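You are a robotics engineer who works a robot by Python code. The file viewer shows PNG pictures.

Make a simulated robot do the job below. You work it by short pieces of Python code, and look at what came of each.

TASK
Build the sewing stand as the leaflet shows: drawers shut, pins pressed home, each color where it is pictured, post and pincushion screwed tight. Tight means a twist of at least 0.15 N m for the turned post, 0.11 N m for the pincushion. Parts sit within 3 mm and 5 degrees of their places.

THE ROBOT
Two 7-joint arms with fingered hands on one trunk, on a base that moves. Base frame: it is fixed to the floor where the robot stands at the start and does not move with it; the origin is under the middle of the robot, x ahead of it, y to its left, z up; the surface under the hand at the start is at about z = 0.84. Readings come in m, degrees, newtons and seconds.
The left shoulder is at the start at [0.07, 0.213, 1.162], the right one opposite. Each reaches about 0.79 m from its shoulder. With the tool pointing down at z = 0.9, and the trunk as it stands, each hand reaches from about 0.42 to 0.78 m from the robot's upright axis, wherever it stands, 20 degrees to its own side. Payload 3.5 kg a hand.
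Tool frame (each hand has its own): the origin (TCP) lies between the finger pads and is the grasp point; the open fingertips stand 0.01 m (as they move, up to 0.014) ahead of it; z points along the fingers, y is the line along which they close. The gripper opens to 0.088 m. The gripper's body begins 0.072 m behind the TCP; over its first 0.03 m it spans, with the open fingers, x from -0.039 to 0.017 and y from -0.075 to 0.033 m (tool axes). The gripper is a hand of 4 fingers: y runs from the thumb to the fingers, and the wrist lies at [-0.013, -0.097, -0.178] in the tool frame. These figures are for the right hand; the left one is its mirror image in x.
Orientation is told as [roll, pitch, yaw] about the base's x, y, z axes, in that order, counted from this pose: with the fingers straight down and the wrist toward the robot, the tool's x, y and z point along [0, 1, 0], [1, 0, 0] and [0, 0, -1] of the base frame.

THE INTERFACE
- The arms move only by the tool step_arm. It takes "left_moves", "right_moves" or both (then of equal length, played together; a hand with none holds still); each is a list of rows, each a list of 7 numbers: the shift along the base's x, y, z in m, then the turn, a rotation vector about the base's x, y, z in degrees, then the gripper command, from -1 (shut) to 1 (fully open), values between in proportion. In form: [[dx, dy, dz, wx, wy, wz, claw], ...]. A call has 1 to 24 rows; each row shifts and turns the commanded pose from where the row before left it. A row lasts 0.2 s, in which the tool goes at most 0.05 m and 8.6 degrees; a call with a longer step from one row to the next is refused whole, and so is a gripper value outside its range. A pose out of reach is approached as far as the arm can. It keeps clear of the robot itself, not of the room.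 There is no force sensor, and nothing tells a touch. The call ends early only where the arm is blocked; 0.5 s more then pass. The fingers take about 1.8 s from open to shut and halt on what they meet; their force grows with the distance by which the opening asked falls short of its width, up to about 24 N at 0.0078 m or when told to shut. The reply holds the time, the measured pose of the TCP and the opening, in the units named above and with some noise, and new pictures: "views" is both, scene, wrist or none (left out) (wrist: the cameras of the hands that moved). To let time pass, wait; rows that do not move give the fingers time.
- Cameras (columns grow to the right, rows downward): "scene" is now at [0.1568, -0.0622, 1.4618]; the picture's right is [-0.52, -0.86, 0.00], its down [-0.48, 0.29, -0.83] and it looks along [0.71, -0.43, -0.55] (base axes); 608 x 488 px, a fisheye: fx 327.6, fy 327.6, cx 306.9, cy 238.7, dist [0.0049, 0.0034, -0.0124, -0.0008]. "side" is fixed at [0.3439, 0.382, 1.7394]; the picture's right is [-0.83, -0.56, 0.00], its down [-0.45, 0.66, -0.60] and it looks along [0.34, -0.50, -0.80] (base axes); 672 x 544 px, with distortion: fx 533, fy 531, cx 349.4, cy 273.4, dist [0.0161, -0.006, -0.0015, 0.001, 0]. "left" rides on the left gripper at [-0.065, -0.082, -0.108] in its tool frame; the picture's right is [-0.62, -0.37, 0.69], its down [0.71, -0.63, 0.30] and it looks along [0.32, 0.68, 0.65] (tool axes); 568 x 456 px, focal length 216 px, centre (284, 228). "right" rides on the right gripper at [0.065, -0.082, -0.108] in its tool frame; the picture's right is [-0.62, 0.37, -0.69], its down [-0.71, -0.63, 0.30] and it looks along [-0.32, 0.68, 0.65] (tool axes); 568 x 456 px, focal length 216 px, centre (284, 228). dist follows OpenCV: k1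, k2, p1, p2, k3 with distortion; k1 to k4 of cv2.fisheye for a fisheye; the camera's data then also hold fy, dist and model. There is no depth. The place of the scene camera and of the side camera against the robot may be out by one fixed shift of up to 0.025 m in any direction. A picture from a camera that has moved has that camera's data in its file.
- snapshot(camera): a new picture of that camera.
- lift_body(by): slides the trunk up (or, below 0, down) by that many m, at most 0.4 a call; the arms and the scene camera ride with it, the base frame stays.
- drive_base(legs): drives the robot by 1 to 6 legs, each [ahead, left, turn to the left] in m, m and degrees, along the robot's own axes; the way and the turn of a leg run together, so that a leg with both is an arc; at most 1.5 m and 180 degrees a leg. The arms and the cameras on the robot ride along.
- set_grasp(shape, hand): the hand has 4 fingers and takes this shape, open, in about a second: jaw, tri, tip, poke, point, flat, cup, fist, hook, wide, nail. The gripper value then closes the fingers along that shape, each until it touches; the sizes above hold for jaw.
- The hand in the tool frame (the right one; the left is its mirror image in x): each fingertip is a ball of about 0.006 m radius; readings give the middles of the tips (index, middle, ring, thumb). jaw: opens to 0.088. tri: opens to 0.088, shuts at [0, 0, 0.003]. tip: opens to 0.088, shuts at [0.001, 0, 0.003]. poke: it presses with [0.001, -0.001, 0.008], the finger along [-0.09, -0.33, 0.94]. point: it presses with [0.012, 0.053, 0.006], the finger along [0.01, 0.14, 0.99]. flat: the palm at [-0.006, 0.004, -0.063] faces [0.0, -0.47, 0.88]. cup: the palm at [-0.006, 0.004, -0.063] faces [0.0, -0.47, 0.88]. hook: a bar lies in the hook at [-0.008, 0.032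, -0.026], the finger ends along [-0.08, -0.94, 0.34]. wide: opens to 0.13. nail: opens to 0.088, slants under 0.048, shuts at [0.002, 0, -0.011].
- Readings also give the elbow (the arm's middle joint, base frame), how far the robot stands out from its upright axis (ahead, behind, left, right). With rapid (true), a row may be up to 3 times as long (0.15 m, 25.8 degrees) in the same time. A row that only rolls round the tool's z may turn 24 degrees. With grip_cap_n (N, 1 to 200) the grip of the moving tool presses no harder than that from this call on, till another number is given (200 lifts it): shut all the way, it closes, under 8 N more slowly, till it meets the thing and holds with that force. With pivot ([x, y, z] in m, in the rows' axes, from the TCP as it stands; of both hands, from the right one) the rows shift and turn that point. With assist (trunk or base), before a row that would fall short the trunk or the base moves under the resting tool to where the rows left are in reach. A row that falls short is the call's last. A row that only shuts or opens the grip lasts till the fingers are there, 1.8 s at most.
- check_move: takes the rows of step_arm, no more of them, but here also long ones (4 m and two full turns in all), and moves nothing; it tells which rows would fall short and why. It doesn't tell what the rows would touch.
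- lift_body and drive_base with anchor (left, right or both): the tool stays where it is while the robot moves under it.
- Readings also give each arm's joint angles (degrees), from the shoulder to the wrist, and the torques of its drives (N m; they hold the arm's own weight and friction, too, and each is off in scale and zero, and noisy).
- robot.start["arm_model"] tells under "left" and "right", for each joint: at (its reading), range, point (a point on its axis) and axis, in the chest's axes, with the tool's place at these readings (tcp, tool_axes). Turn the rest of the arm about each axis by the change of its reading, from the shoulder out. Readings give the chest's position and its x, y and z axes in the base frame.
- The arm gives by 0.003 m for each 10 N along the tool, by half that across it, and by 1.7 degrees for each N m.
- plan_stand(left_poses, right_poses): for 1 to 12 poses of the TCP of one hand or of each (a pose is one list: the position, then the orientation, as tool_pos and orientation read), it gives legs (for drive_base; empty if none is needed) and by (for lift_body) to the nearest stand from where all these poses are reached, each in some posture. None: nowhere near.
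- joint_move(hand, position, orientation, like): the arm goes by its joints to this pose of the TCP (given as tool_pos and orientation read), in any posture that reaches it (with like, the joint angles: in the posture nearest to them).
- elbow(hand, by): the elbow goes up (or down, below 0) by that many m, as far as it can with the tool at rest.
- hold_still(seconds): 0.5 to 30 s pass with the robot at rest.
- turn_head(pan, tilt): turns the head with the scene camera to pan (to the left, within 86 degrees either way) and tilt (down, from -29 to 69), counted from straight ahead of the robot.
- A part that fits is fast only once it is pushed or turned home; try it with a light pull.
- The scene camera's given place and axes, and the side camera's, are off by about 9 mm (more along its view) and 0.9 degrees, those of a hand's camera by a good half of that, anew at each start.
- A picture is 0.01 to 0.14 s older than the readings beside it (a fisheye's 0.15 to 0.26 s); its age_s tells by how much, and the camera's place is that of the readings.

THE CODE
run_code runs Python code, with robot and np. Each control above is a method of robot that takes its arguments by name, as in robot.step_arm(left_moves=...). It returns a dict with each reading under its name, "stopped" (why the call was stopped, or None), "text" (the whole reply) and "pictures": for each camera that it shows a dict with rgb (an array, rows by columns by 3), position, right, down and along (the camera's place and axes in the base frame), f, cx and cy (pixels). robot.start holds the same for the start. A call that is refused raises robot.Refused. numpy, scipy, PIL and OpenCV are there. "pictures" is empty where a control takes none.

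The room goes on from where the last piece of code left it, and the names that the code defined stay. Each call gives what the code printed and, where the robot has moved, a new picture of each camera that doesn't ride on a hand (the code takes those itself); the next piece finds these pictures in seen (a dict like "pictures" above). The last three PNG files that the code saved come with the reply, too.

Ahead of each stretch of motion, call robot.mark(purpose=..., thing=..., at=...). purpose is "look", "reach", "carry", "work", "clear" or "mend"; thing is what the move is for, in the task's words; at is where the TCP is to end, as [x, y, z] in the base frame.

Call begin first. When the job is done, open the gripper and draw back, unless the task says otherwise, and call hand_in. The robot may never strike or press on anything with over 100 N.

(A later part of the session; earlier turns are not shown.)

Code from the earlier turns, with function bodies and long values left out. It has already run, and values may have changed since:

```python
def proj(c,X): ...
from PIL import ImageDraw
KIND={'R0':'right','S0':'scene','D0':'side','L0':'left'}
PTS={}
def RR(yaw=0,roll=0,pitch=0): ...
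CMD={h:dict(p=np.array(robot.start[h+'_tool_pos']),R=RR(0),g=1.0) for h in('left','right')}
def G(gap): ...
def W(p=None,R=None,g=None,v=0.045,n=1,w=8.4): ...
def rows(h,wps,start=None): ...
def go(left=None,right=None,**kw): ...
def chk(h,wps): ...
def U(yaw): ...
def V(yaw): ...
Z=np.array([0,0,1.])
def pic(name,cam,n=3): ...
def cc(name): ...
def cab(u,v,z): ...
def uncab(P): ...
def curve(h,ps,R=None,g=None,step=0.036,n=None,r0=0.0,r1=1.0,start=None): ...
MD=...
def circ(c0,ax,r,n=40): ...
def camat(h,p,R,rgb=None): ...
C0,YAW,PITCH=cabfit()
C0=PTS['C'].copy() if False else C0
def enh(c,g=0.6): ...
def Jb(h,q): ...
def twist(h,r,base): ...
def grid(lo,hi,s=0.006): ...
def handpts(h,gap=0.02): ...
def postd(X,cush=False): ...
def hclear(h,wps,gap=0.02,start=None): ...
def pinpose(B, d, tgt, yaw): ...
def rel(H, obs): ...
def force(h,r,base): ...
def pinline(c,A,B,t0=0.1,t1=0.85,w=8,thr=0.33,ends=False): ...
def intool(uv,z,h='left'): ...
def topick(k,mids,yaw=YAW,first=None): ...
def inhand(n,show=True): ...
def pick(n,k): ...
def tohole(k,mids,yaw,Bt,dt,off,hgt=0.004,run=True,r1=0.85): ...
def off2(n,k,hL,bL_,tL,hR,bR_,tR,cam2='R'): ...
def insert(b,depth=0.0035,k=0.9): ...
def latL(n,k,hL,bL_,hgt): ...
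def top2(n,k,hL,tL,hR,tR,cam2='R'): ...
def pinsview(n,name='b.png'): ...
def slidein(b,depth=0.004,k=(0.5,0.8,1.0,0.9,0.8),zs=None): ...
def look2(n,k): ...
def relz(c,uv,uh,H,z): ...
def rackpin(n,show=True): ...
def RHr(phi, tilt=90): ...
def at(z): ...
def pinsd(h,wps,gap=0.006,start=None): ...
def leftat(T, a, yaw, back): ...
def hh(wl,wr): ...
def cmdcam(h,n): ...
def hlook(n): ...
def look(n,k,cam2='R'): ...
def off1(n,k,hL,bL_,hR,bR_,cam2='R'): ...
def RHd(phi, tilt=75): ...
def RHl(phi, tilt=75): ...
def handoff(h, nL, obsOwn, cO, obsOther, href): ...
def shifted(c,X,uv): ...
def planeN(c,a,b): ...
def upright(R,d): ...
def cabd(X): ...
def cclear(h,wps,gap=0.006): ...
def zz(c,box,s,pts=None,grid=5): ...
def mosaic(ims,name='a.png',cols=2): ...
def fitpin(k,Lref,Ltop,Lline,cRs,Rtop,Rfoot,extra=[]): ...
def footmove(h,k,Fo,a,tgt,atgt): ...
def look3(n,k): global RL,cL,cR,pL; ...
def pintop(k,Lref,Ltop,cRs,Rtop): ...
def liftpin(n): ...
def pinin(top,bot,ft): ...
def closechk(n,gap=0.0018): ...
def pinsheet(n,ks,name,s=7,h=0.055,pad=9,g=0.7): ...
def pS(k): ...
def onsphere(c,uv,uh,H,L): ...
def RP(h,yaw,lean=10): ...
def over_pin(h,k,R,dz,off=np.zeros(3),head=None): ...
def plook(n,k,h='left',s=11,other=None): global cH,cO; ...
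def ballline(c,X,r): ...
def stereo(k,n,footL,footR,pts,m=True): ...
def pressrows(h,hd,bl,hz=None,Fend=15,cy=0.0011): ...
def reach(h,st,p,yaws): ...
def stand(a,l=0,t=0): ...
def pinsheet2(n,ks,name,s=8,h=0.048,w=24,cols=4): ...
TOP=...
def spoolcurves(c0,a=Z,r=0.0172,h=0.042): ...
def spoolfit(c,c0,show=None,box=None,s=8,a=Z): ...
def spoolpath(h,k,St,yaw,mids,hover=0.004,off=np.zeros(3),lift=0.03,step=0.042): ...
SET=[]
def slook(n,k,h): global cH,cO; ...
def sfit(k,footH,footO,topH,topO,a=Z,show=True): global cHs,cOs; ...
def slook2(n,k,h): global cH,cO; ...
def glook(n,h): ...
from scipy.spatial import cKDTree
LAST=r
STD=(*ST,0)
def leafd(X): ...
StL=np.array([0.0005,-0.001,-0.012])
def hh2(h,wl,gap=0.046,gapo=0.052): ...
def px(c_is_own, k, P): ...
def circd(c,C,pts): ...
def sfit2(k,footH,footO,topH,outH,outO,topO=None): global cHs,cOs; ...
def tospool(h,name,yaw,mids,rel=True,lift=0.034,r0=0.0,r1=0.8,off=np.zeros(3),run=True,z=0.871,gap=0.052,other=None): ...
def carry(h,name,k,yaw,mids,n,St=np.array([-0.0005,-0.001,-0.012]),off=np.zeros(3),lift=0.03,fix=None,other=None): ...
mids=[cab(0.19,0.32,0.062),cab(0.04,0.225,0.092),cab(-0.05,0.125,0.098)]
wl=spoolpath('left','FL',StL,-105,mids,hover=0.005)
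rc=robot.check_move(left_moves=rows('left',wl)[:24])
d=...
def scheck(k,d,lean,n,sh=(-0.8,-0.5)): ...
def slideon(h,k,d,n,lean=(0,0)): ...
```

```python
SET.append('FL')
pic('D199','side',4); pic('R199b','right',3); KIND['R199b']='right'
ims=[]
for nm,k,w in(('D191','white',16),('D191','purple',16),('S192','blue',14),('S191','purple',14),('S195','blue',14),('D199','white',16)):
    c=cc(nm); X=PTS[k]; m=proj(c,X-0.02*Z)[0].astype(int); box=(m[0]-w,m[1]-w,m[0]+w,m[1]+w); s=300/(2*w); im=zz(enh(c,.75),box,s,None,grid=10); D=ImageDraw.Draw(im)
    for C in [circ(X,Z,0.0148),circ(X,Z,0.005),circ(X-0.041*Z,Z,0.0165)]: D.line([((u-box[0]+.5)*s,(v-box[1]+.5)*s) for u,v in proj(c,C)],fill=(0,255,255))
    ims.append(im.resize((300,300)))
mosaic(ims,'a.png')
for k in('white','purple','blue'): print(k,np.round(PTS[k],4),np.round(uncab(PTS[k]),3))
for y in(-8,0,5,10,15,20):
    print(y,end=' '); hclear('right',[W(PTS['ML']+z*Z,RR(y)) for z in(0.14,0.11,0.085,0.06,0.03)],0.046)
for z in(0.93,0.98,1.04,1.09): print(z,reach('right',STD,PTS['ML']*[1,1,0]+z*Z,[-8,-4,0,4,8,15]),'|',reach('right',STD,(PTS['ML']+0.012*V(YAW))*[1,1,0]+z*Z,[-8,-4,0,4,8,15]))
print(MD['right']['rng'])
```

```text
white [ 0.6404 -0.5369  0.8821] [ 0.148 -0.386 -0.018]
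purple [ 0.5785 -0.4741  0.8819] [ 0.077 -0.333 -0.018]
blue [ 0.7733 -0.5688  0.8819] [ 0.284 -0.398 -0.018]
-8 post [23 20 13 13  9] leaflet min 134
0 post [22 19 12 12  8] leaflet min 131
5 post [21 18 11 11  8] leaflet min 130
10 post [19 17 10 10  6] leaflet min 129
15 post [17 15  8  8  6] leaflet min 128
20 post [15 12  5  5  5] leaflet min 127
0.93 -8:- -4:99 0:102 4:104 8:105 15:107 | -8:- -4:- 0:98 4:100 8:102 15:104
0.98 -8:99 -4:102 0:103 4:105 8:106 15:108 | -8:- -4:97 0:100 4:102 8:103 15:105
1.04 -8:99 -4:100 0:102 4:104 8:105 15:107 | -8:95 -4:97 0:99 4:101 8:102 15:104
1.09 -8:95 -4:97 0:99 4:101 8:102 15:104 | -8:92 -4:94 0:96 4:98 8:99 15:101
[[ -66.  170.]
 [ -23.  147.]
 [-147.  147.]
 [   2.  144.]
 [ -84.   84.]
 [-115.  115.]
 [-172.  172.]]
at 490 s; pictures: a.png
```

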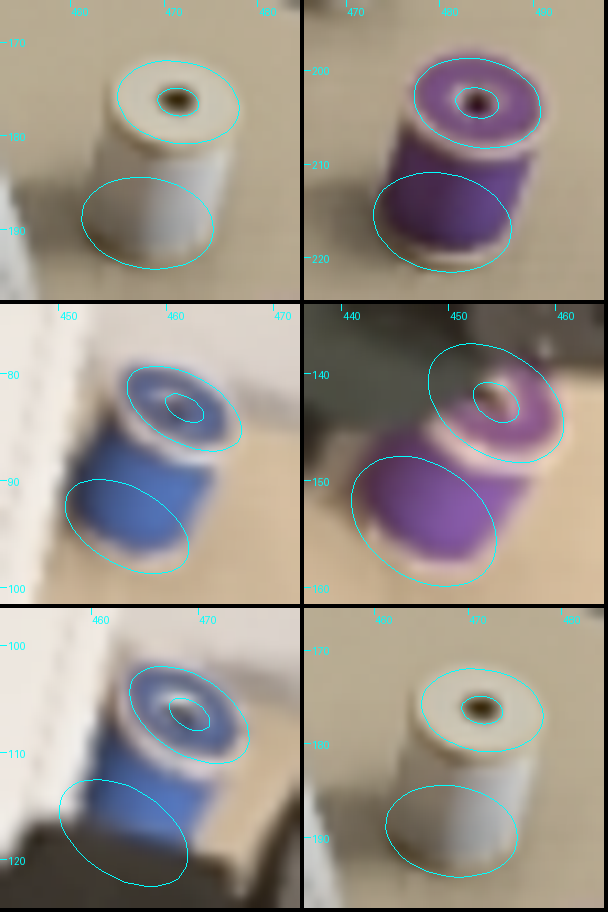

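```python
def release(h,thing,lift=0.034):
    p0=CMD[h]['p'].copy(); robot.mark(purpose='clear',thing=thing,at=[float(v) for v in p0+lift*Z]); go(**{h:[W(g=G(0.046)),W(p0+0.014*Z),W(p0+lift*Z)]},quiet=True)
LW=np.array([0.665,0.065,0.985]); print(reach('left',STD,LW,[-105,-95,-85]))
for y in(-105,-95,-85):
    c=camat('left',LW,RR(y)); print(y,np.round(c['position'],3),np.round(proj(c,[PTS['ML'],PTS['ML']+0.05*Z,PTS['ML']+0.095*Z])).tolist())
c=camat('left',LW,RR(-105)); print('fingers',np.round(proj(c,np.array([[-0.007,0.032,0.003],[0.007,0.032,0.003],[0,-0.032,0.003]])@RR(-105).T+LW)))
PLw=handpts('left',.052)[::2]@RR(-105).T+LW; T=cKDTree(PLw)
print('to right hand at ML',[round(T.query(handpts('right',.046)[::2]@RR(2).T+PTS['ML']+0.012*V(YAW)+z*Z)[0].min()*1000) for z in(0.03,0.085,0.14,0.19)])
p0=CMD['left']['p']; stl=dict(p=p0+0.034*Z,R=CMD['left']['R'],g=G(0.046))
wL=curve('left',[cab(-0.045,0.11,0.085),LW],RR(-105),g=G(0.052),step=0.04,start=stl); hclear('left',wL,0.05,start=stl); pinsd('left',wL,0.05,start=stl)
pg=PTS['white']*[1,1,0]+0.871*Z; mR=[pg+[-0.025,0.03,0.062]]; offR=np.array([0.001,0.0005,0.0015])
wR=tospool('right','white',15,mR,rel=False,run=False,off=offR); chk('right',wR); print(len(wL),len(wR))
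```

```text
-105:85 -95:90 -85:94
-105 [0.628 0.154 1.086] [[320.0, 152.0], [295.0, 128.0], [265.0, 101.0]]
-95 [0.613 0.147 1.086] [[341.0, 138.0], [316.0, 111.0], [287.0, 79.0]]
-85 [0.6   0.136 1.086] [[364.0, 127.0], [341.0, 95.0], [313.0, 56.0]]
fingers [[283. 227.]
 [272. 240.]
 [318. 310.]]
to right hand at ML [59, 55, 60, 75]
post [ 27  42  66  94 119 140 159] leaflet min 127
pins [ 10  20  31  56  72  87 101]
post [103 131 165 202 241 267 281 293 310 323 323 323 323] leaflet min 23
pins [ 65  91 118 145 175 207 236 245 256 264 262 262 262]
every row is in reach
right fingertips at the last pose, as now bent (base frame): [[0.669, -0.52, 0.867], [0.673, -0.534, 0.867], [0.64, -0.558, 0.916], [0.61, -0.544, 0.867]]
7 13
at 490 s; pictures: scene, side
```

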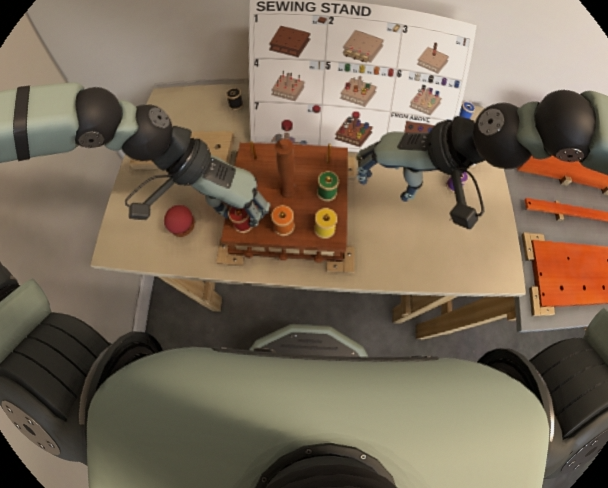

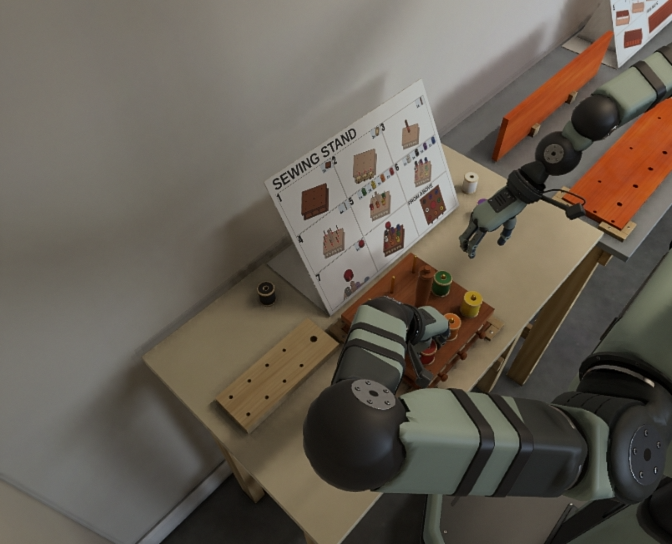

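```python
release('left','red spool')
wL=curve('left',[cab(-0.045,0.11,0.085),LW],RR(-95),g=G(0.052),step=0.04)
mR=[pg+[-0.028,0.024,0.062]]
tospool('right','white',4,mR,rel=False,off=offR,other=dict(left=wL)); glook(200,'right')
```

```text
post [106 137 174 214 250 262 273 283 298 310 310 310 310] leaflet min 32
pins [ 68  96 128 157 189 222 229 236 243 248 246 246 246]
left t 495.7 pos [0.6645 0.0659 0.9847] rpy [-0.3, -0.2, -94.8] err mm [-0.5  0.9 -0.3] deg [-0.2  0.3  0.2] gap 0.0509 q [135.1, 46.8, 26.0, 90.9, 23.6, -53.5, -116.3] tau [11.54, -4.74, 6.33, -1.4, -0.61, -0.27, -0.08]
right t 495.7 pos [ 0.64   -0.5358  0.8696] rpy [0.1, 0.2, 3.9] err mm [-1.4  0.6 -2.9] deg [ 0.1  0.2 -0.1] gap 0.0516 q [118.0, 56.4, 34.5, 98.1, 23.7, 6.0, -62.9] tau [11.74, -3.97, 5.6, -1.1, -0.83, 0.16, 0.05]
[[0.0079, 0.0324, 0.003], [-0.0068, 0.0319, 0.0036], [-0.0207, -0.0062, -0.0459], [-0.0002, -0.0325, 0.0031]]
at 496 s; pictures: scene, side, a.png
```

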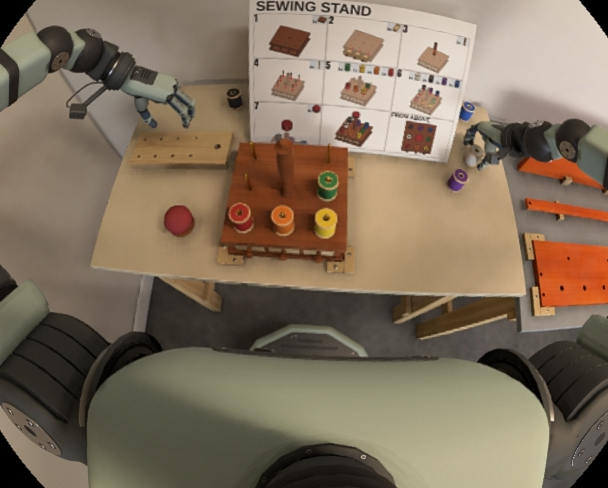

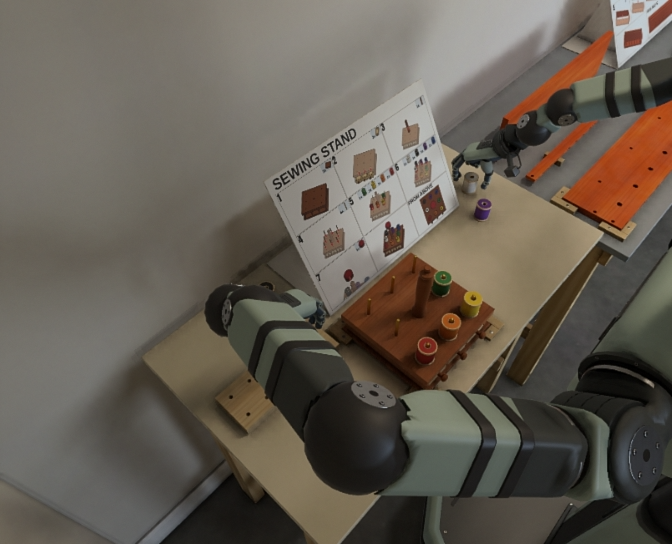

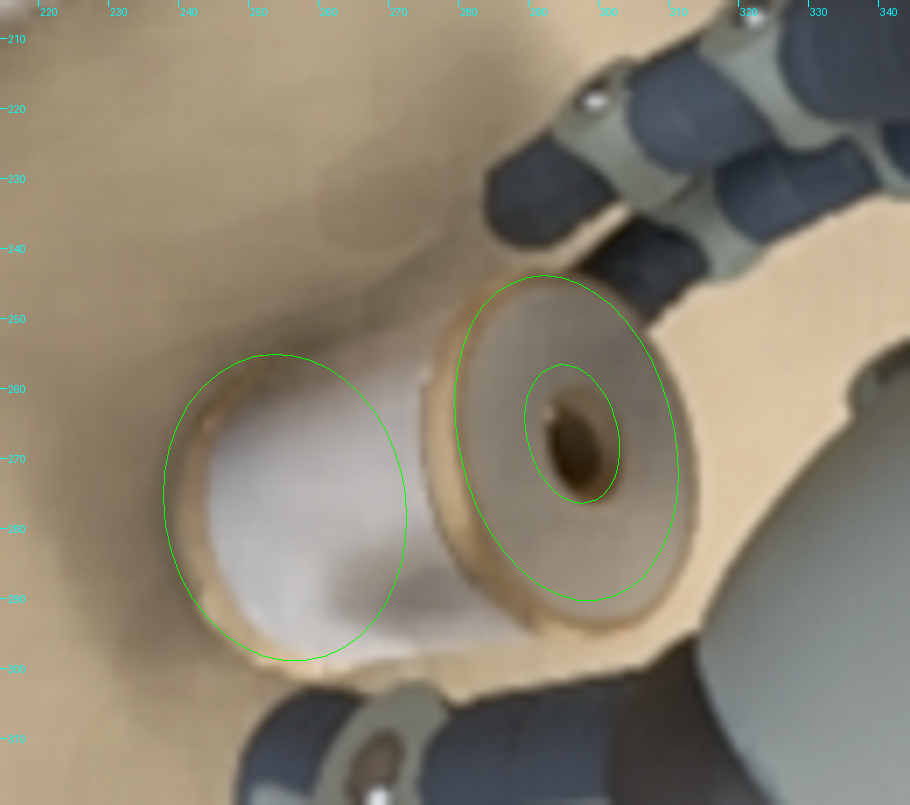

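```python
CMD['right']['p']=CMD['right']['p']+[-0.001,0,-0.002]
StR=np.array([-0.0005,-0.001,-0.012])
mids=[cab(0.115,-0.35,0.066),cab(0.045,-0.2,0.165),cab(0.01,-0.04,0.196),cab(0.002,0.052,0.186),cab(0.001,0.076,0.14)]
wl=spoolpath('right','ML',StR,3,mids,hover=0.005); rc=robot.check_move(right_moves=rows('right',wl)[:24]); print(rc['text'][:600],len(wl)); hh2('right',wl,0.032)
print('spool-post',[int(1000*postd(np.array([w['p']+0.0165*U(t)-dz*Z for t in range(0,360,30) for dz in(0.03,0.01,-0.012)])).min()) for w in wl])
print([np.round(uncab(w['p']),3).tolist() for w in wl])
```

```text
spool clear [ 99  31  54  75  96 115 135 155 174 150 128 114  76  36   0   0  13  33  45  44  36  35  34]
post [309 309 298 285 271 255 237 217 198 180 164 129  96  68  50  46  42  38  32  28  13  12  12] leaflet min 37
every row is in reach
right fingertips at the last pose, as now bent (base frame): [[0.594, -0.058, 0.979], [0.595, -0.073, 0.979], [0.557, -0.089, 1.028], [0.53, -0.069, 0.979]] 23
hands [473 473 464 453 439 423 403 381 357 331 306 280 244 208 173 136 107  87  68  61  67  67  67]
spool-post [383, 383, 370, 356, 339, 319, 293, 263, 229, 193, 156, 118, 82, 50, 28, 25, 29, 38, 45, 44, 36, 36, 36]
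[[0.148, -0.385, -0.022], [0.148, -0.385, 0.0], [0.137, -0.376, 0.023], [0.126, -0.365, 0.045], [0.116, -0.351, 0.065], [0.104, -0.333, 0.084], [0.091, -0.311, 0.104], [0.077, -0.283, 0.124], [0.063, -0.252, 0.143], [0.05, -0.217, 0.159], [0.04, -0.181, 0.171], [0.03, -0.143, 0.181], [0.021, -0.103, 0.19], [0.014, -0.064, 0.195], [0.008, -0.026, 0.196], [0.005, 0.013, 0.193], [0.002, 0.044, 0.188], [0.001, 0.064, 0.175], [0.001, 0.076, 0.146], [0.001, 0.075, 0.12], [0.002, 0.067, 0.095], [0.002, 0.067, 0.086], [0.002, 0.067, 0.083]]
at 496 s; pictures: scene, side
```

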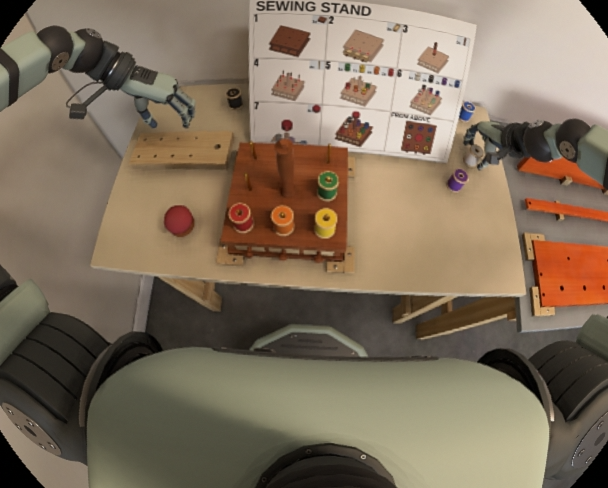

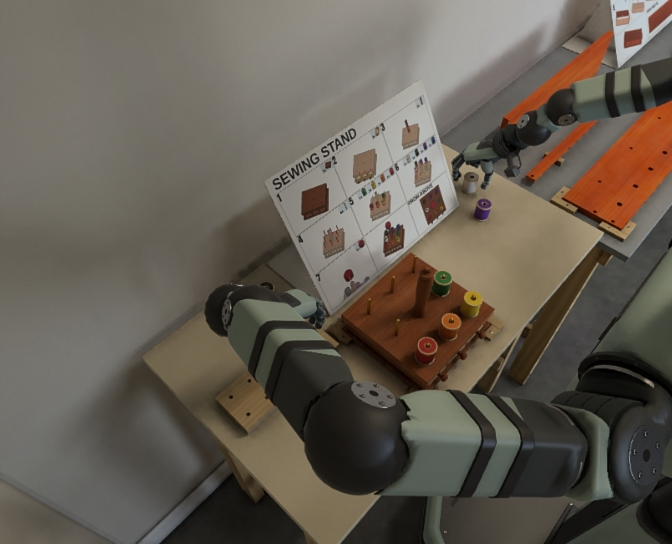

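```python
rc=robot.check_move(right_moves=rows('right',wl)[:23]+[[0,0.002,-0.056,0,0,0,G(0.052)]]); print(rc['text'][:300])
if 'every row is in reach' in rc['text']:
    carry('right','white','ML',3,mids,201,St=StR,off=np.array([0,0,0.0005]))
```

```text
every row is in reach
right fingertips at the last pose, as now bent (base frame): [[0.594, -0.056, 0.923], [0.595, -0.071, 0.923], [0.557, -0.087, 0.972], [0.53, -0.067, 0.923]]
[[0.0079, 0.0189, 0.003], [-0.0081, 0.0194, 0.0024], [0.0007, -0.0202, 0.0021]]
spool clear [ 99  31  54  75  96 115 135 155 174 150 128 114  76  36   0   0  13  32  45  44  36  35  35]
post [309 309 298 286 271 255 237 217 198 181 164 129  97  68  50  46  42  38  32  28  13  12  12] leaflet min 37
right t 502.3 pos [ 0.5622 -0.0668  0.9814] rpy [-0.1, 0.1, 3.3] err mm [-0.4  1.5 -2.3] deg [-0.1  0.1  0.3] gap 0.0287 q [131.3, -16.0, 69.4, 104.7, 61.7, 4.3, 20.4] tau [10.03, 5.04, 4.0, -2.54, 0.34, 0.29, 0.05]
[[221.5, 290.9], [254.1, 282.6], [298.4, 272.8]]
[[340.9, 140.4], [316.8, 115.7], [287.6, 83.6]]
[[0.0076, 0.0188, 0.0036], [-0.0069, 0.0194, 0.0025], [-0.0213, -0.005, -0.0498], [-0.0018, -0.0226, 0.0021]]
at 502 s; pictures: scene, side, a.png
```

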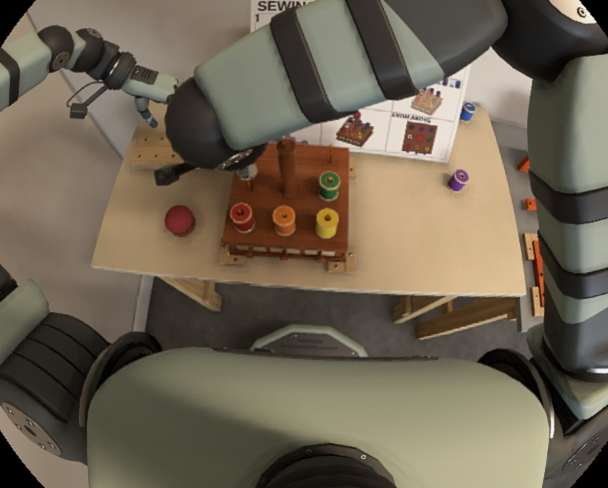

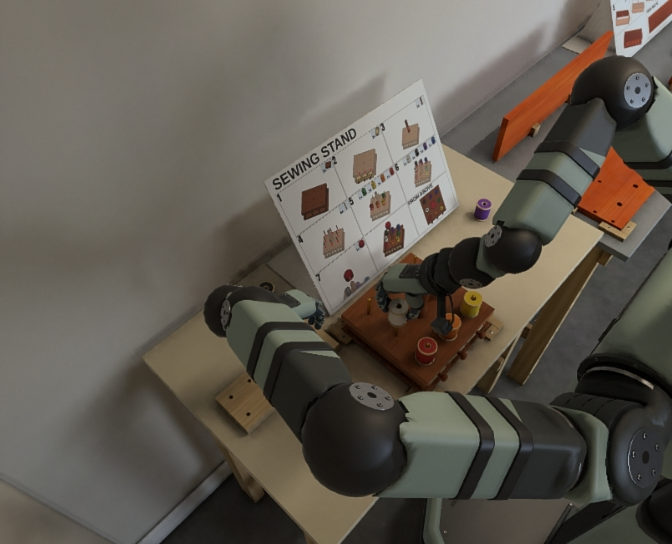

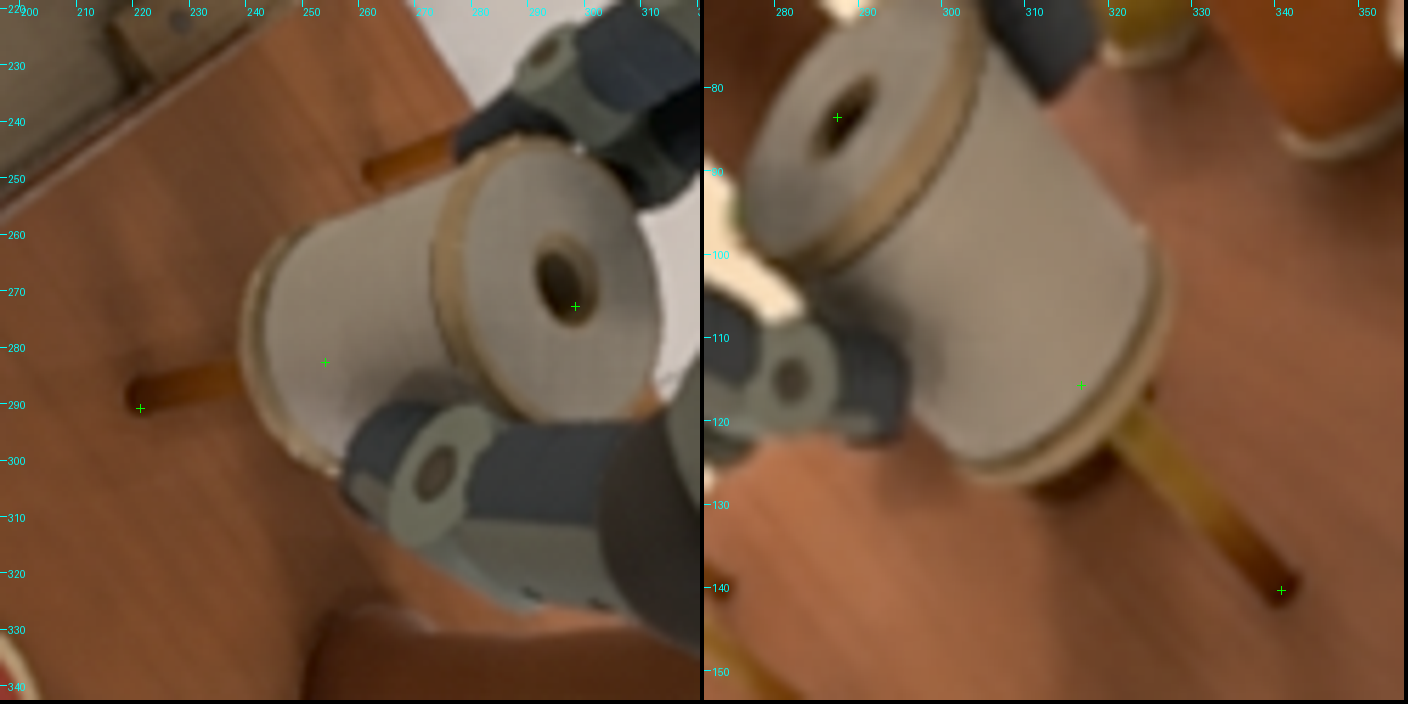

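```python
d=sfit2('ML',(141,395),(1281,588),(567,278),[(290,230),(252,280),(240,335),(252,400),(290,455),(330,476)],[(1165,260),(1172,310),(1150,380),(1090,450),(1020,486),(975,480)],topO=(843,117))
```

```text
bottom - pin top [0.1 0.1 3.6] top lean mm [0.3 1.6] res [-0.6  0.5  0.3 -0.5 -0.3 -0.1  0.5  0.9 -0.   0.3  1.1  1.1  0.9  0.7  0.1  0.5  0.2  1.1]
at 502 s; pictures: a.png
```

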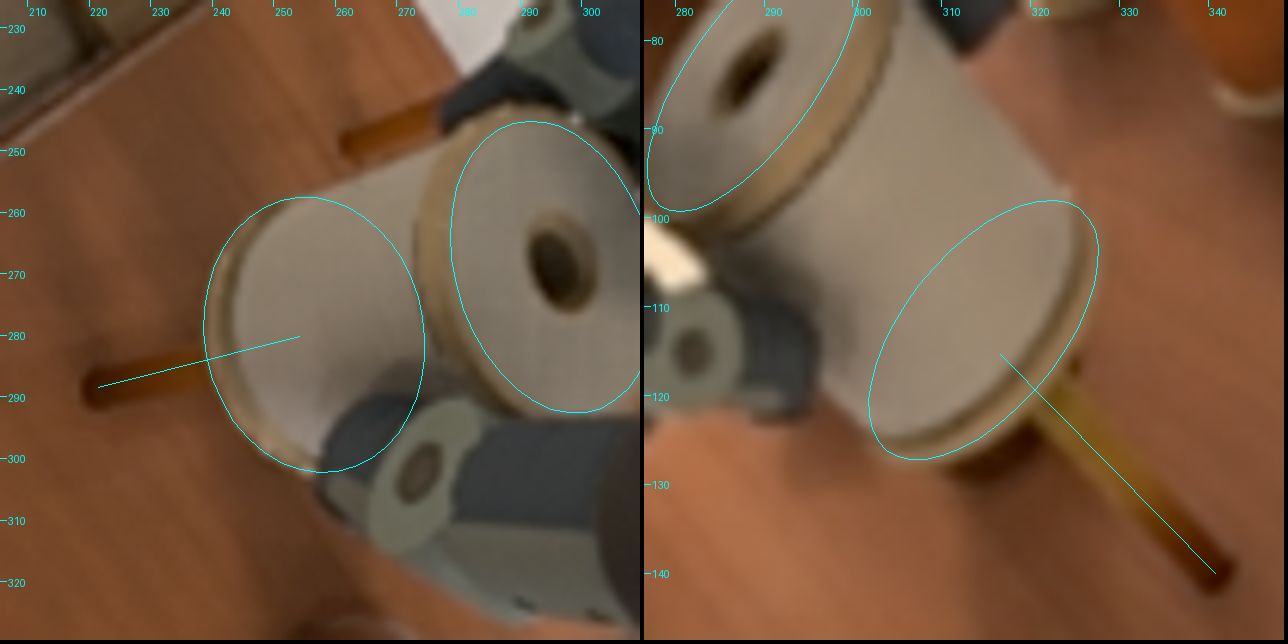

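```python
TOP['ML']=np.array([0.0004,-0.0002,0.048])
slideon('right','ML',np.array([0.0011,0.0003,0.0036]),202,lean=(0.3,1.4))
```

```text
right t 504.0 pos [ 0.5585 -0.0687  0.93  ] rpy [-0.1, 0.1, 3.3] err mm [-2.6  0.8 -1.1] deg [-0.1  0.1  0.3] gap 0.028 q [121.6, -18.0, 66.9, 104.3, 64.2, 13.3, 21.4] tau [9.55, 3.86, 3.87, -2.2, 0.09, 0.22, 0.05]
F [ 0.2  0.8 -2.2] res [-0.4  1.4  0.1 -0.3 -0.2 -0.4  0.2]
at 504 s; pictures: scene, side, a.png
```

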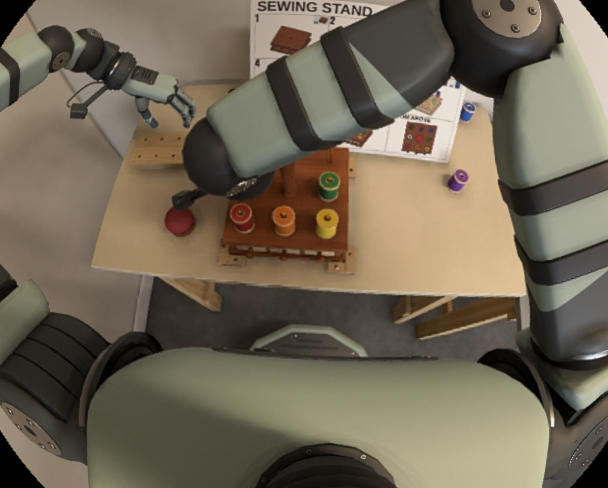

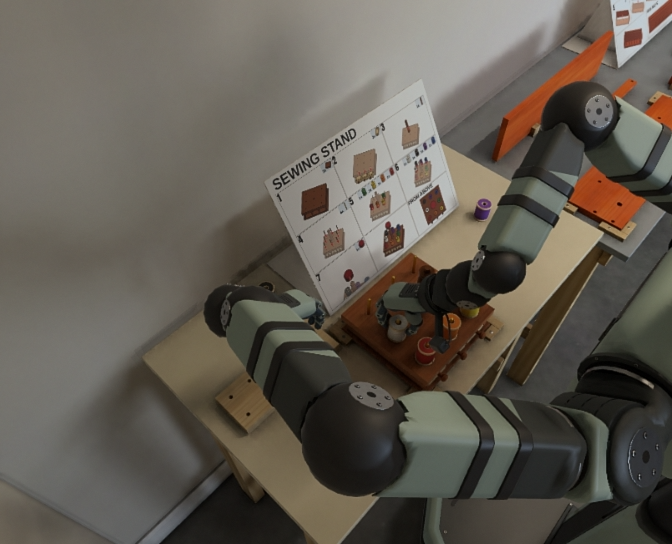

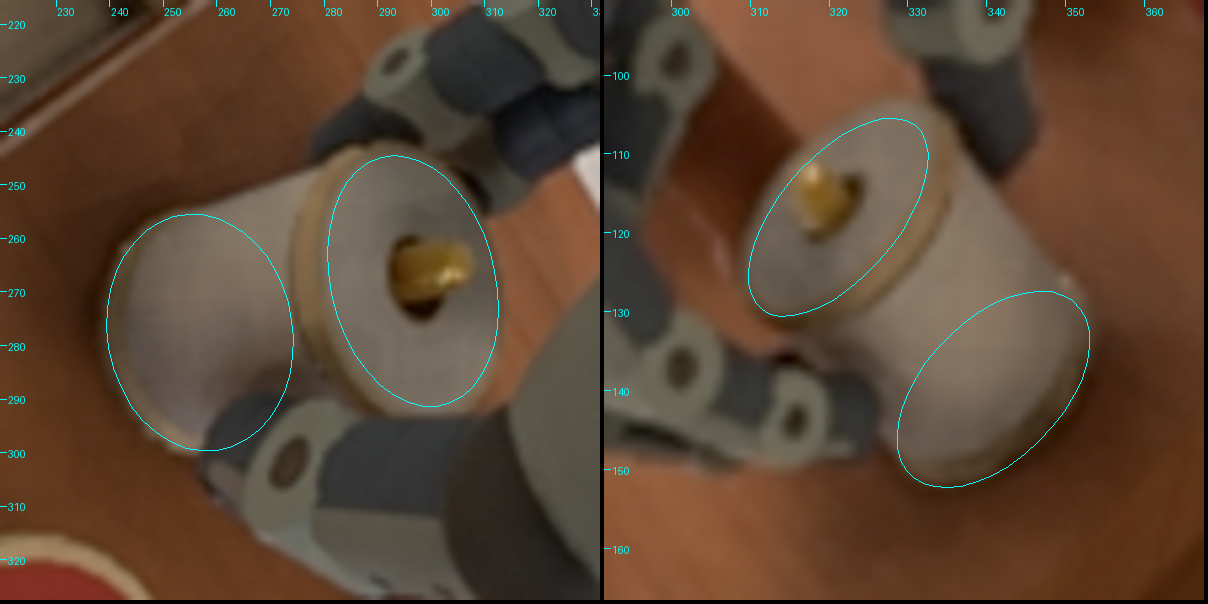

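```python
SET.append('ML')
PTS['black']=PTS['black']+[0.0005,0.0005,0]
pg=PTS['black']*[1,1,0]+0.871*Z
for y in(-15,-25,-30,-35,-45):
    P=handpts('left',0.052); print(y,[round(leafd(P@RR(y).T+pg+dz*Z).min()*1000) for dz in(0,0.03,0.06,0.09)])
mL=[cab(0.18,0.2,0.066),pg+[-0.018,0.02,0.054]]
wL=tospool('left','black',-32,mL,rel=False,run=False,r1=0.7); chk('left',wL)
P=handpts('left',0.052); print([round(leafd(P@(w['R'] if w['R'] is not None else RR(-32)).T+w['p']).min()*1000) for w in wL])
RW=np.array([0.615,-0.285,0.985]); print(reach('right',STD,RW,[30,45,60]))
for y in(30,45,60):
    c=camat('right',RW,RR(y)); print(y,np.round(c['position'],3),np.round(proj(c,[PTS['BL'],PTS['BL']+0.05*Z,PTS['BL']+0.095*Z])).tolist(),'BM top',np.round(proj(c,PTS['BM']+0.048*Z)).tolist(),'post',np.round(proj(c,[C0,C0+0.125*Z])).tolist(),'MR',np.round(proj(c,[PTS['MR']+0.042*Z])).tolist())
p0=CMD['right']['p']; str_=dict(p=p0+0.034*Z,R=CMD['right']['R'],g=G(0.046))
wR=curve('right',[cab(0.001,0.073,0.115),cab(0.008,0.055,0.158),cab(0.03,-0.005,0.172),cab(0.062,-0.09,0.14),RW],RR(50),g=G(0.052),step=0.042,r0=0.35,start=str_); hclear('right',wR,0.052,start=str_); pinsd('right',wR,0.052,start=str_); print(len(wL),len(wR))
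```

```text
-15 [9, 24, 26, 26]
-25 [20, 23, 23, 23]
-30 [19, 19, 19, 19]
-35 [16, 16, 16, 16]
-45 [9, 9, 9, 9]
post [167 180 196 202 188 178 168 159 161 162 163 163 163 163] leaflet min 18
pins [103 111 125 141 151 133 116 100  93  89  86  81  80  80]
every row is in reach
left fingertips at the last pose, as now bent (base frame): [[0.855, -0.045, 0.866], [0.862, -0.034, 0.866], [0.837, -0.001, 0.917], [0.804, -0.006, 0.868]]
[104, 95, 87, 73, 59, 51, 47, 41, 33, 25, 18, 18, 18, 18]
30:116 45:112 60:106
30 [ 0.511 -0.268  1.088] [[163.0, 89.0], [182.0, 47.0], [205.0, -5.0]] BM top [[195.0, 114.0]] post [[81.0, 126.0], [107.0, -82.0]] MR [[97.0, 182.0]]
45 [ 0.51  -0.295  1.088] [[212.0, 109.0], [235.0, 78.0], [261.0, 41.0]] BM top [[233.0, 127.0]] post [[139.0, 122.0], [201.0, -29.0]] MR [[138.0, 158.0]]
60 [ 0.516 -0.322  1.088] [[249.0, 132.0], [273.0, 108.0], [301.0, 81.0]] BM top [[263.0, 145.0]] post [[186.0, 129.0], [260.0, 16.0]] MR [[177.0, 149.0]]
post [ 17  26  21  17  24  32  57  83 100 108 115] leaflet min 77
pins [ 22  47  78  97 104 102  89  74  60  49  45]
14 11
at 504 s; pictures: scene, side
```

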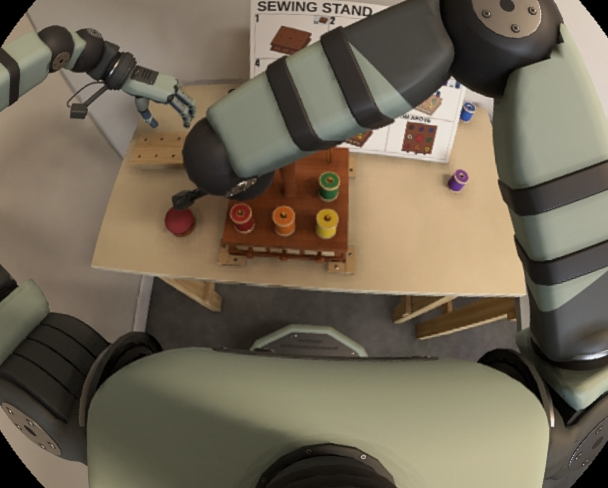

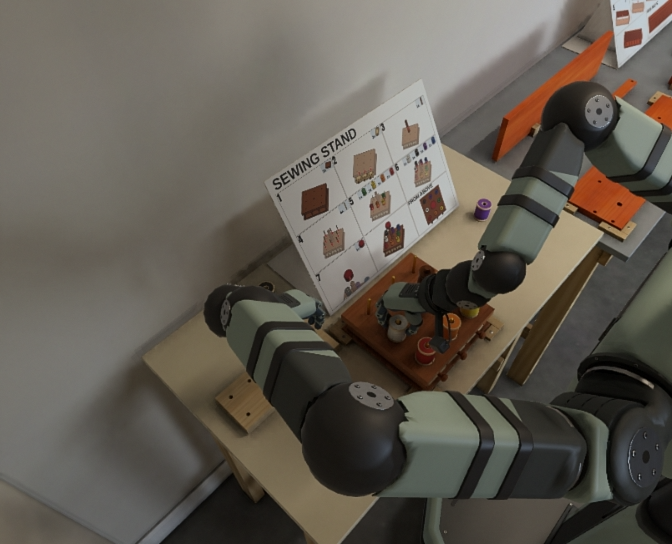

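```python
release('right','white spool')
wR=curve('right',[cab(0.001,0.074,0.118),cab(0.008,0.055,0.164),cab(0.03,-0.005,0.178),cab(0.062,-0.09,0.142),RW],RR(50),g=G(0.052),step=0.042,r0=0.35); hclear('right',wR,0.052)
tospool('left','black',-27,mL,rel=False,r1=0.75,other=dict(right=wR)); glook(203,'left')
```

```text
post [ 18  27  24  23  30  36  58  83 100 108 115] leaflet min 77
post [167 180 196 201 188 177 167 155 155 157 159 159 159 159] leaflet min 22
pins [103 112 125 141 151 132 116  97  89  86  84  79  78  78]
left t 509.4 pos [ 0.8297 -0.0221  0.8712] rpy [0.1, -0.3, -27.0] err mm [-1.2  0.3  0.2] deg [-0.  -0.3  0. ] gap 0.0509 q [103.2, 27.0, 44.4, 67.7, 22.8, -6.2, -56.2] tau [15.94, 0.17, 5.81, -1.28, -0.77, 0.19, -0.05]
right t 509.4 pos [ 0.6149 -0.2847  0.9824] rpy [-0.1, -0.1, 49.9] err mm [-0.1  0.3 -2.6] deg [ 0.  -0.1 -0.1] gap 0.0516 q [119.4, 40.6, 61.3, 111.4, 37.0, -7.6, -71.9] tau [12.15, -2.14, 5.86, -1.37, -0.92, 0.0, 0.04]
[[-0.0063, 0.0321, 0.0038], [0.0078, 0.0322, 0.0042], [0.021, -0.0056, -0.0464], [0.0005, -0.0316, 0.0011]]
at 509 s; pictures: scene, side, a.png
```

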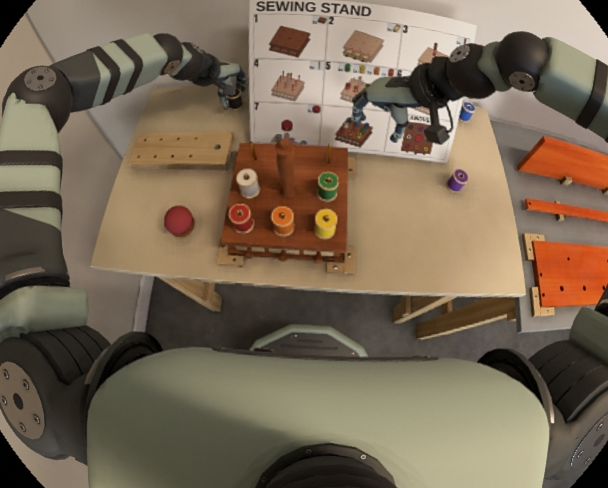

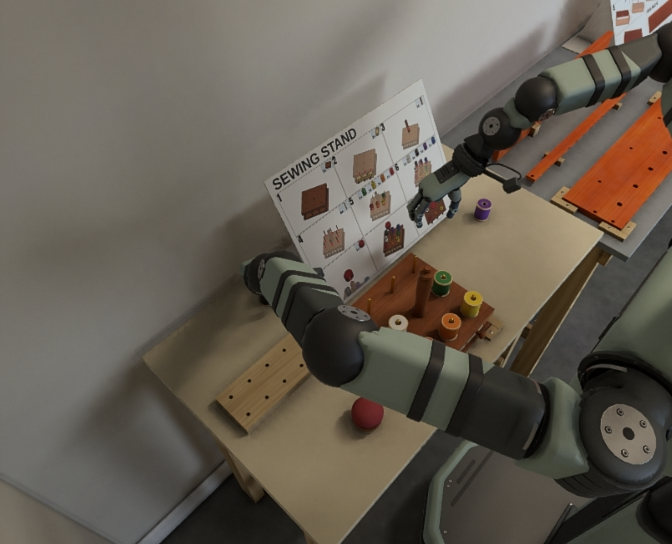

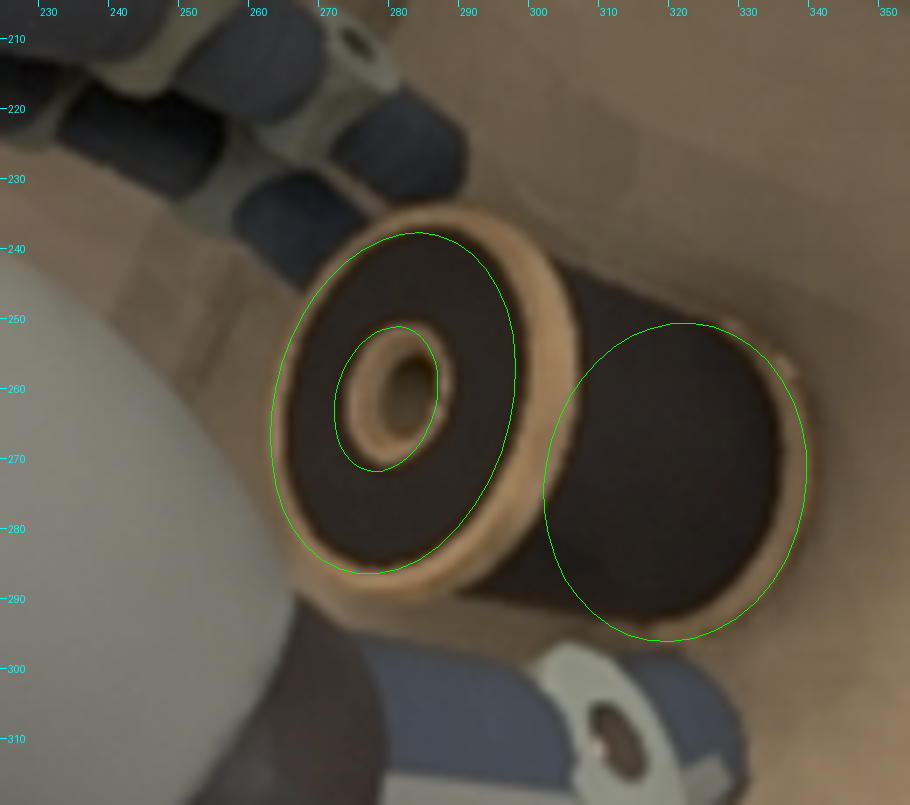

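```python
mids=[cab(0.225,0.163,0.055),cab(0.14,0.155,0.092),cab(0.085,0.105,0.1)]
StL2=np.array([-0.0005,0.0,-0.012])
wl=spoolpath('left','BL',StL2,-68,mids,hover=0.005); rc=robot.check_move(left_moves=rows('left',wl)[:24]); print(rc['text'][:200],len(wl)); hh2('left',wl,0.032)
P=handpts('left',0.032); Rr=CMD['left']['R']; L=[]
for w in wl:
    Rr=Rr if w['R'] is None else w['R']; L.append(round(leafd(P@Rr.T+w['p']).min()*1000))
print(L)
if 'every row is in reach' in rc['text'] and min(L)>=20:
    carry('left','black','BL',-68,mids,204,St=StL2)
```

```text
spool clear [99 32 55 76 95 92 79 70 70 50 36 33 33]
post [159 159 159 160 158 147 141 133 104  77  57  57  57] leaflet min 30
every row is in reach
left fingertips at the last pose, as now bent (base frame): [[0.631, -0.11, 0.978], [0.645, -0.104, 0.978], [0.643, -0.064, 1.029], [0.614, -0.048, 0.98]] 13
hands [190 189 198 206 211 219 202 176 146 124 104 104 104]
[23, 23, 28, 30, 27, 34, 58, 67, 78, 90, 97, 92, 91]
[[-0.0067, 0.0193, 0.0032], [0.0082, 0.0175, 0.004], [0.0, -0.0217, 0.0024]]
spool clear [99 32 55 76 95 92 79 70 70 50 36 33 33]
post [159 159 159 160 158 147 141 133 104  77  57  57  57] leaflet min 30
left t 513.8 pos [ 0.6241 -0.0776  0.9807] rpy [-0.3, -0.1, -67.8] err mm [-1.4 -0.6 -2.5] deg [-0.2  0.2  0.2] gap 0.0281 q [130.9, 43.8, 44.7, 115.9, 26.8, -12.4, -74.2] tau [10.48, -2.78, 6.98, -0.73, -0.99, 0.05, -0.04]
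[[354.0, 281.1], [324.1, 272.9], [280.7, 259.9]]
[[223.6, 116.2], [245.7, 87.8], [273.4, 53.5]]
[[-0.0067, 0.0193, 0.0032], [0.0082, 0.0175, 0.004], [0.0213, -0.0044, -0.0521], [0.0001, -0.0222, 0.0023]]
at 514 s; pictures: scene, side, a.png
```

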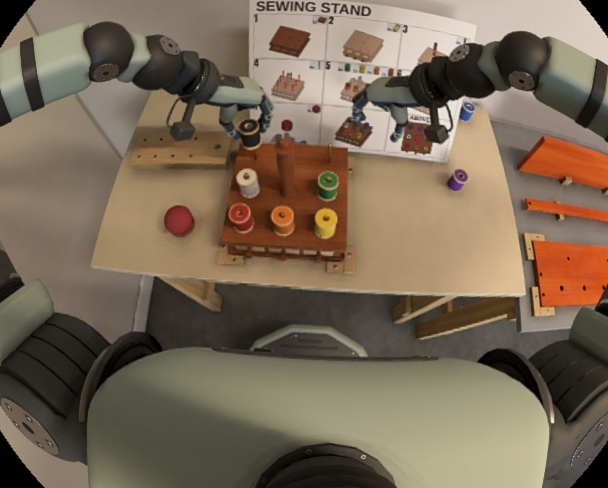

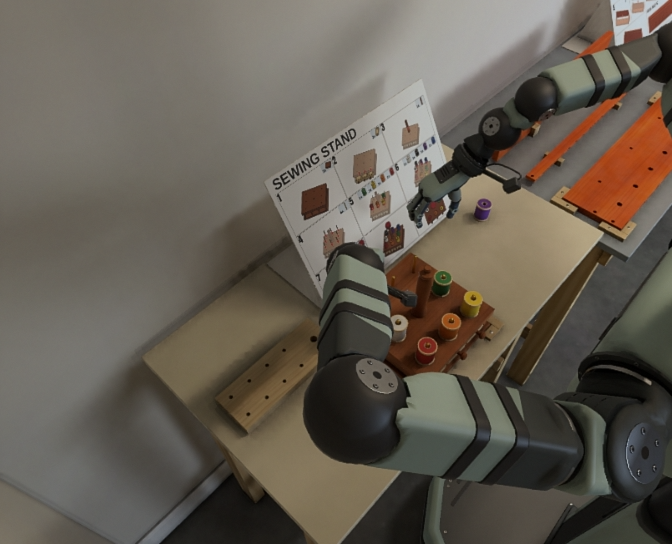

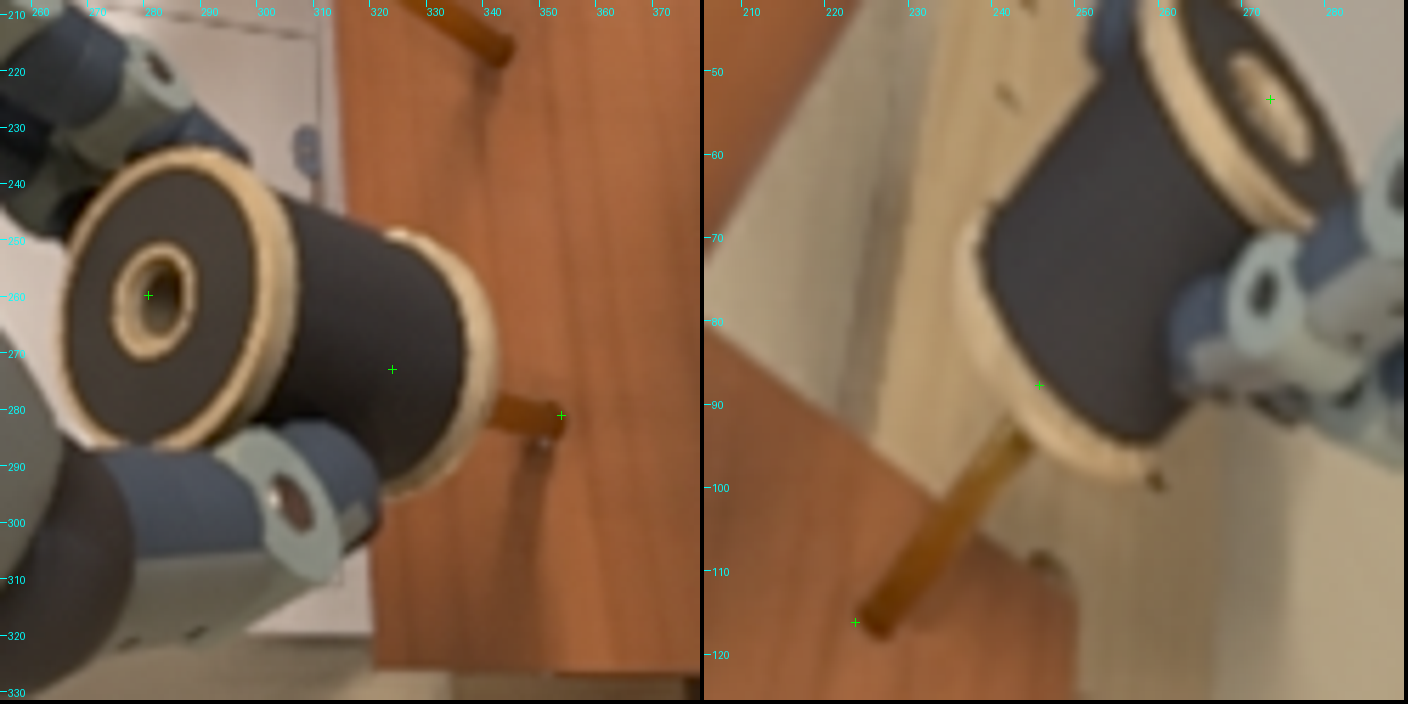

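```python
d=sfit2('BL',(550,420),(878,620),(155,300),[(400,229),(460,260),(493,325),(497,385),(460,455),(405,494)],[(965,225),(953,270),(975,355),(1025,425),(1080,474),(1120,484)],topO=(1272,108))
```

```text
bottom - pin top [-2.9 -0.7  1.7] top lean mm [2.  0.3] res [ 0.4 -0.2  0.8 -0.3 -0.6  0.1 -0.3  0.6  1.3 -0.4  0.4  0.6  1.   0.6  0.7  0.1  0.5  0.5]
at 514 s; pictures: a.png
```

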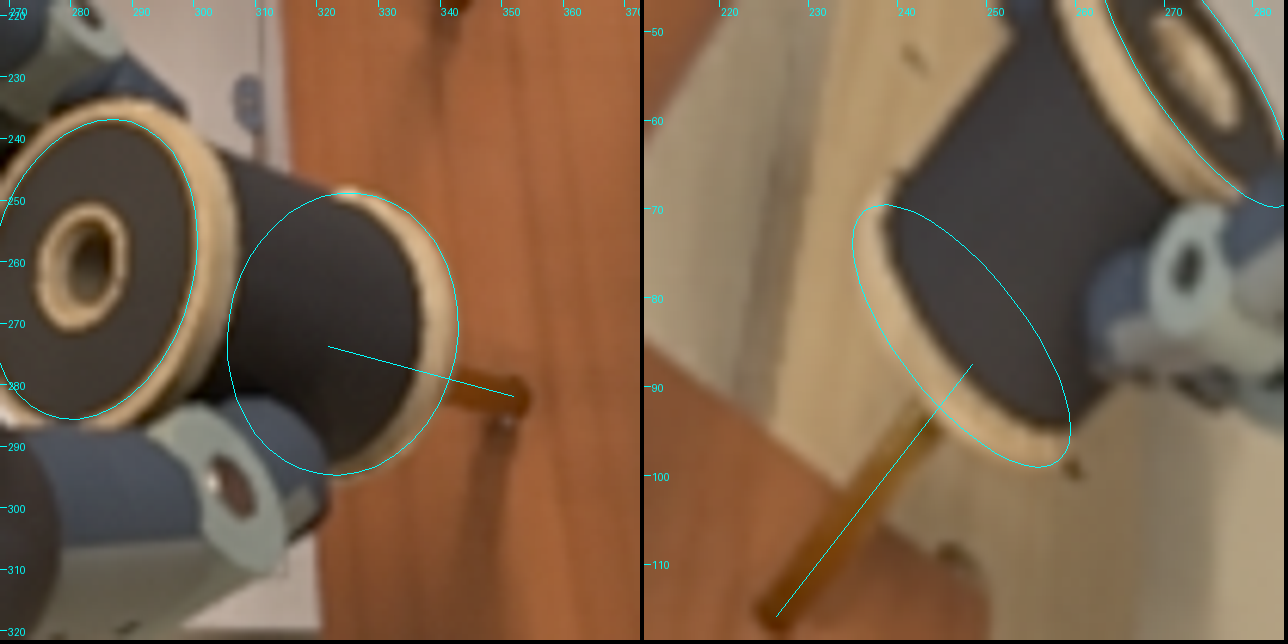

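```python
slideon('left','BL',np.array([-0.003,-0.0007,0.0017]),205,lean=(2.0,0.3))
```

```text
left t 515.5 pos [ 0.6255 -0.0771  0.9314] rpy [-0.3, -0.2, -67.8] err mm [-1.7 -0.1 -1.1] deg [-0.3  0.2  0.2] gap 0.0292 q [123.8, 42.7, 42.1, 115.0, 21.8, -6.7, -77.9] tau [10.43, -2.37, 6.16, 0.28, -0.66, -0.25, -0.05]
F [-1.9  1.6  0.5] res [-0.5 -0.6  0.8 -1.   0.4 -0.2  0.6]
at 515 s; pictures: scene, side, a.png
```

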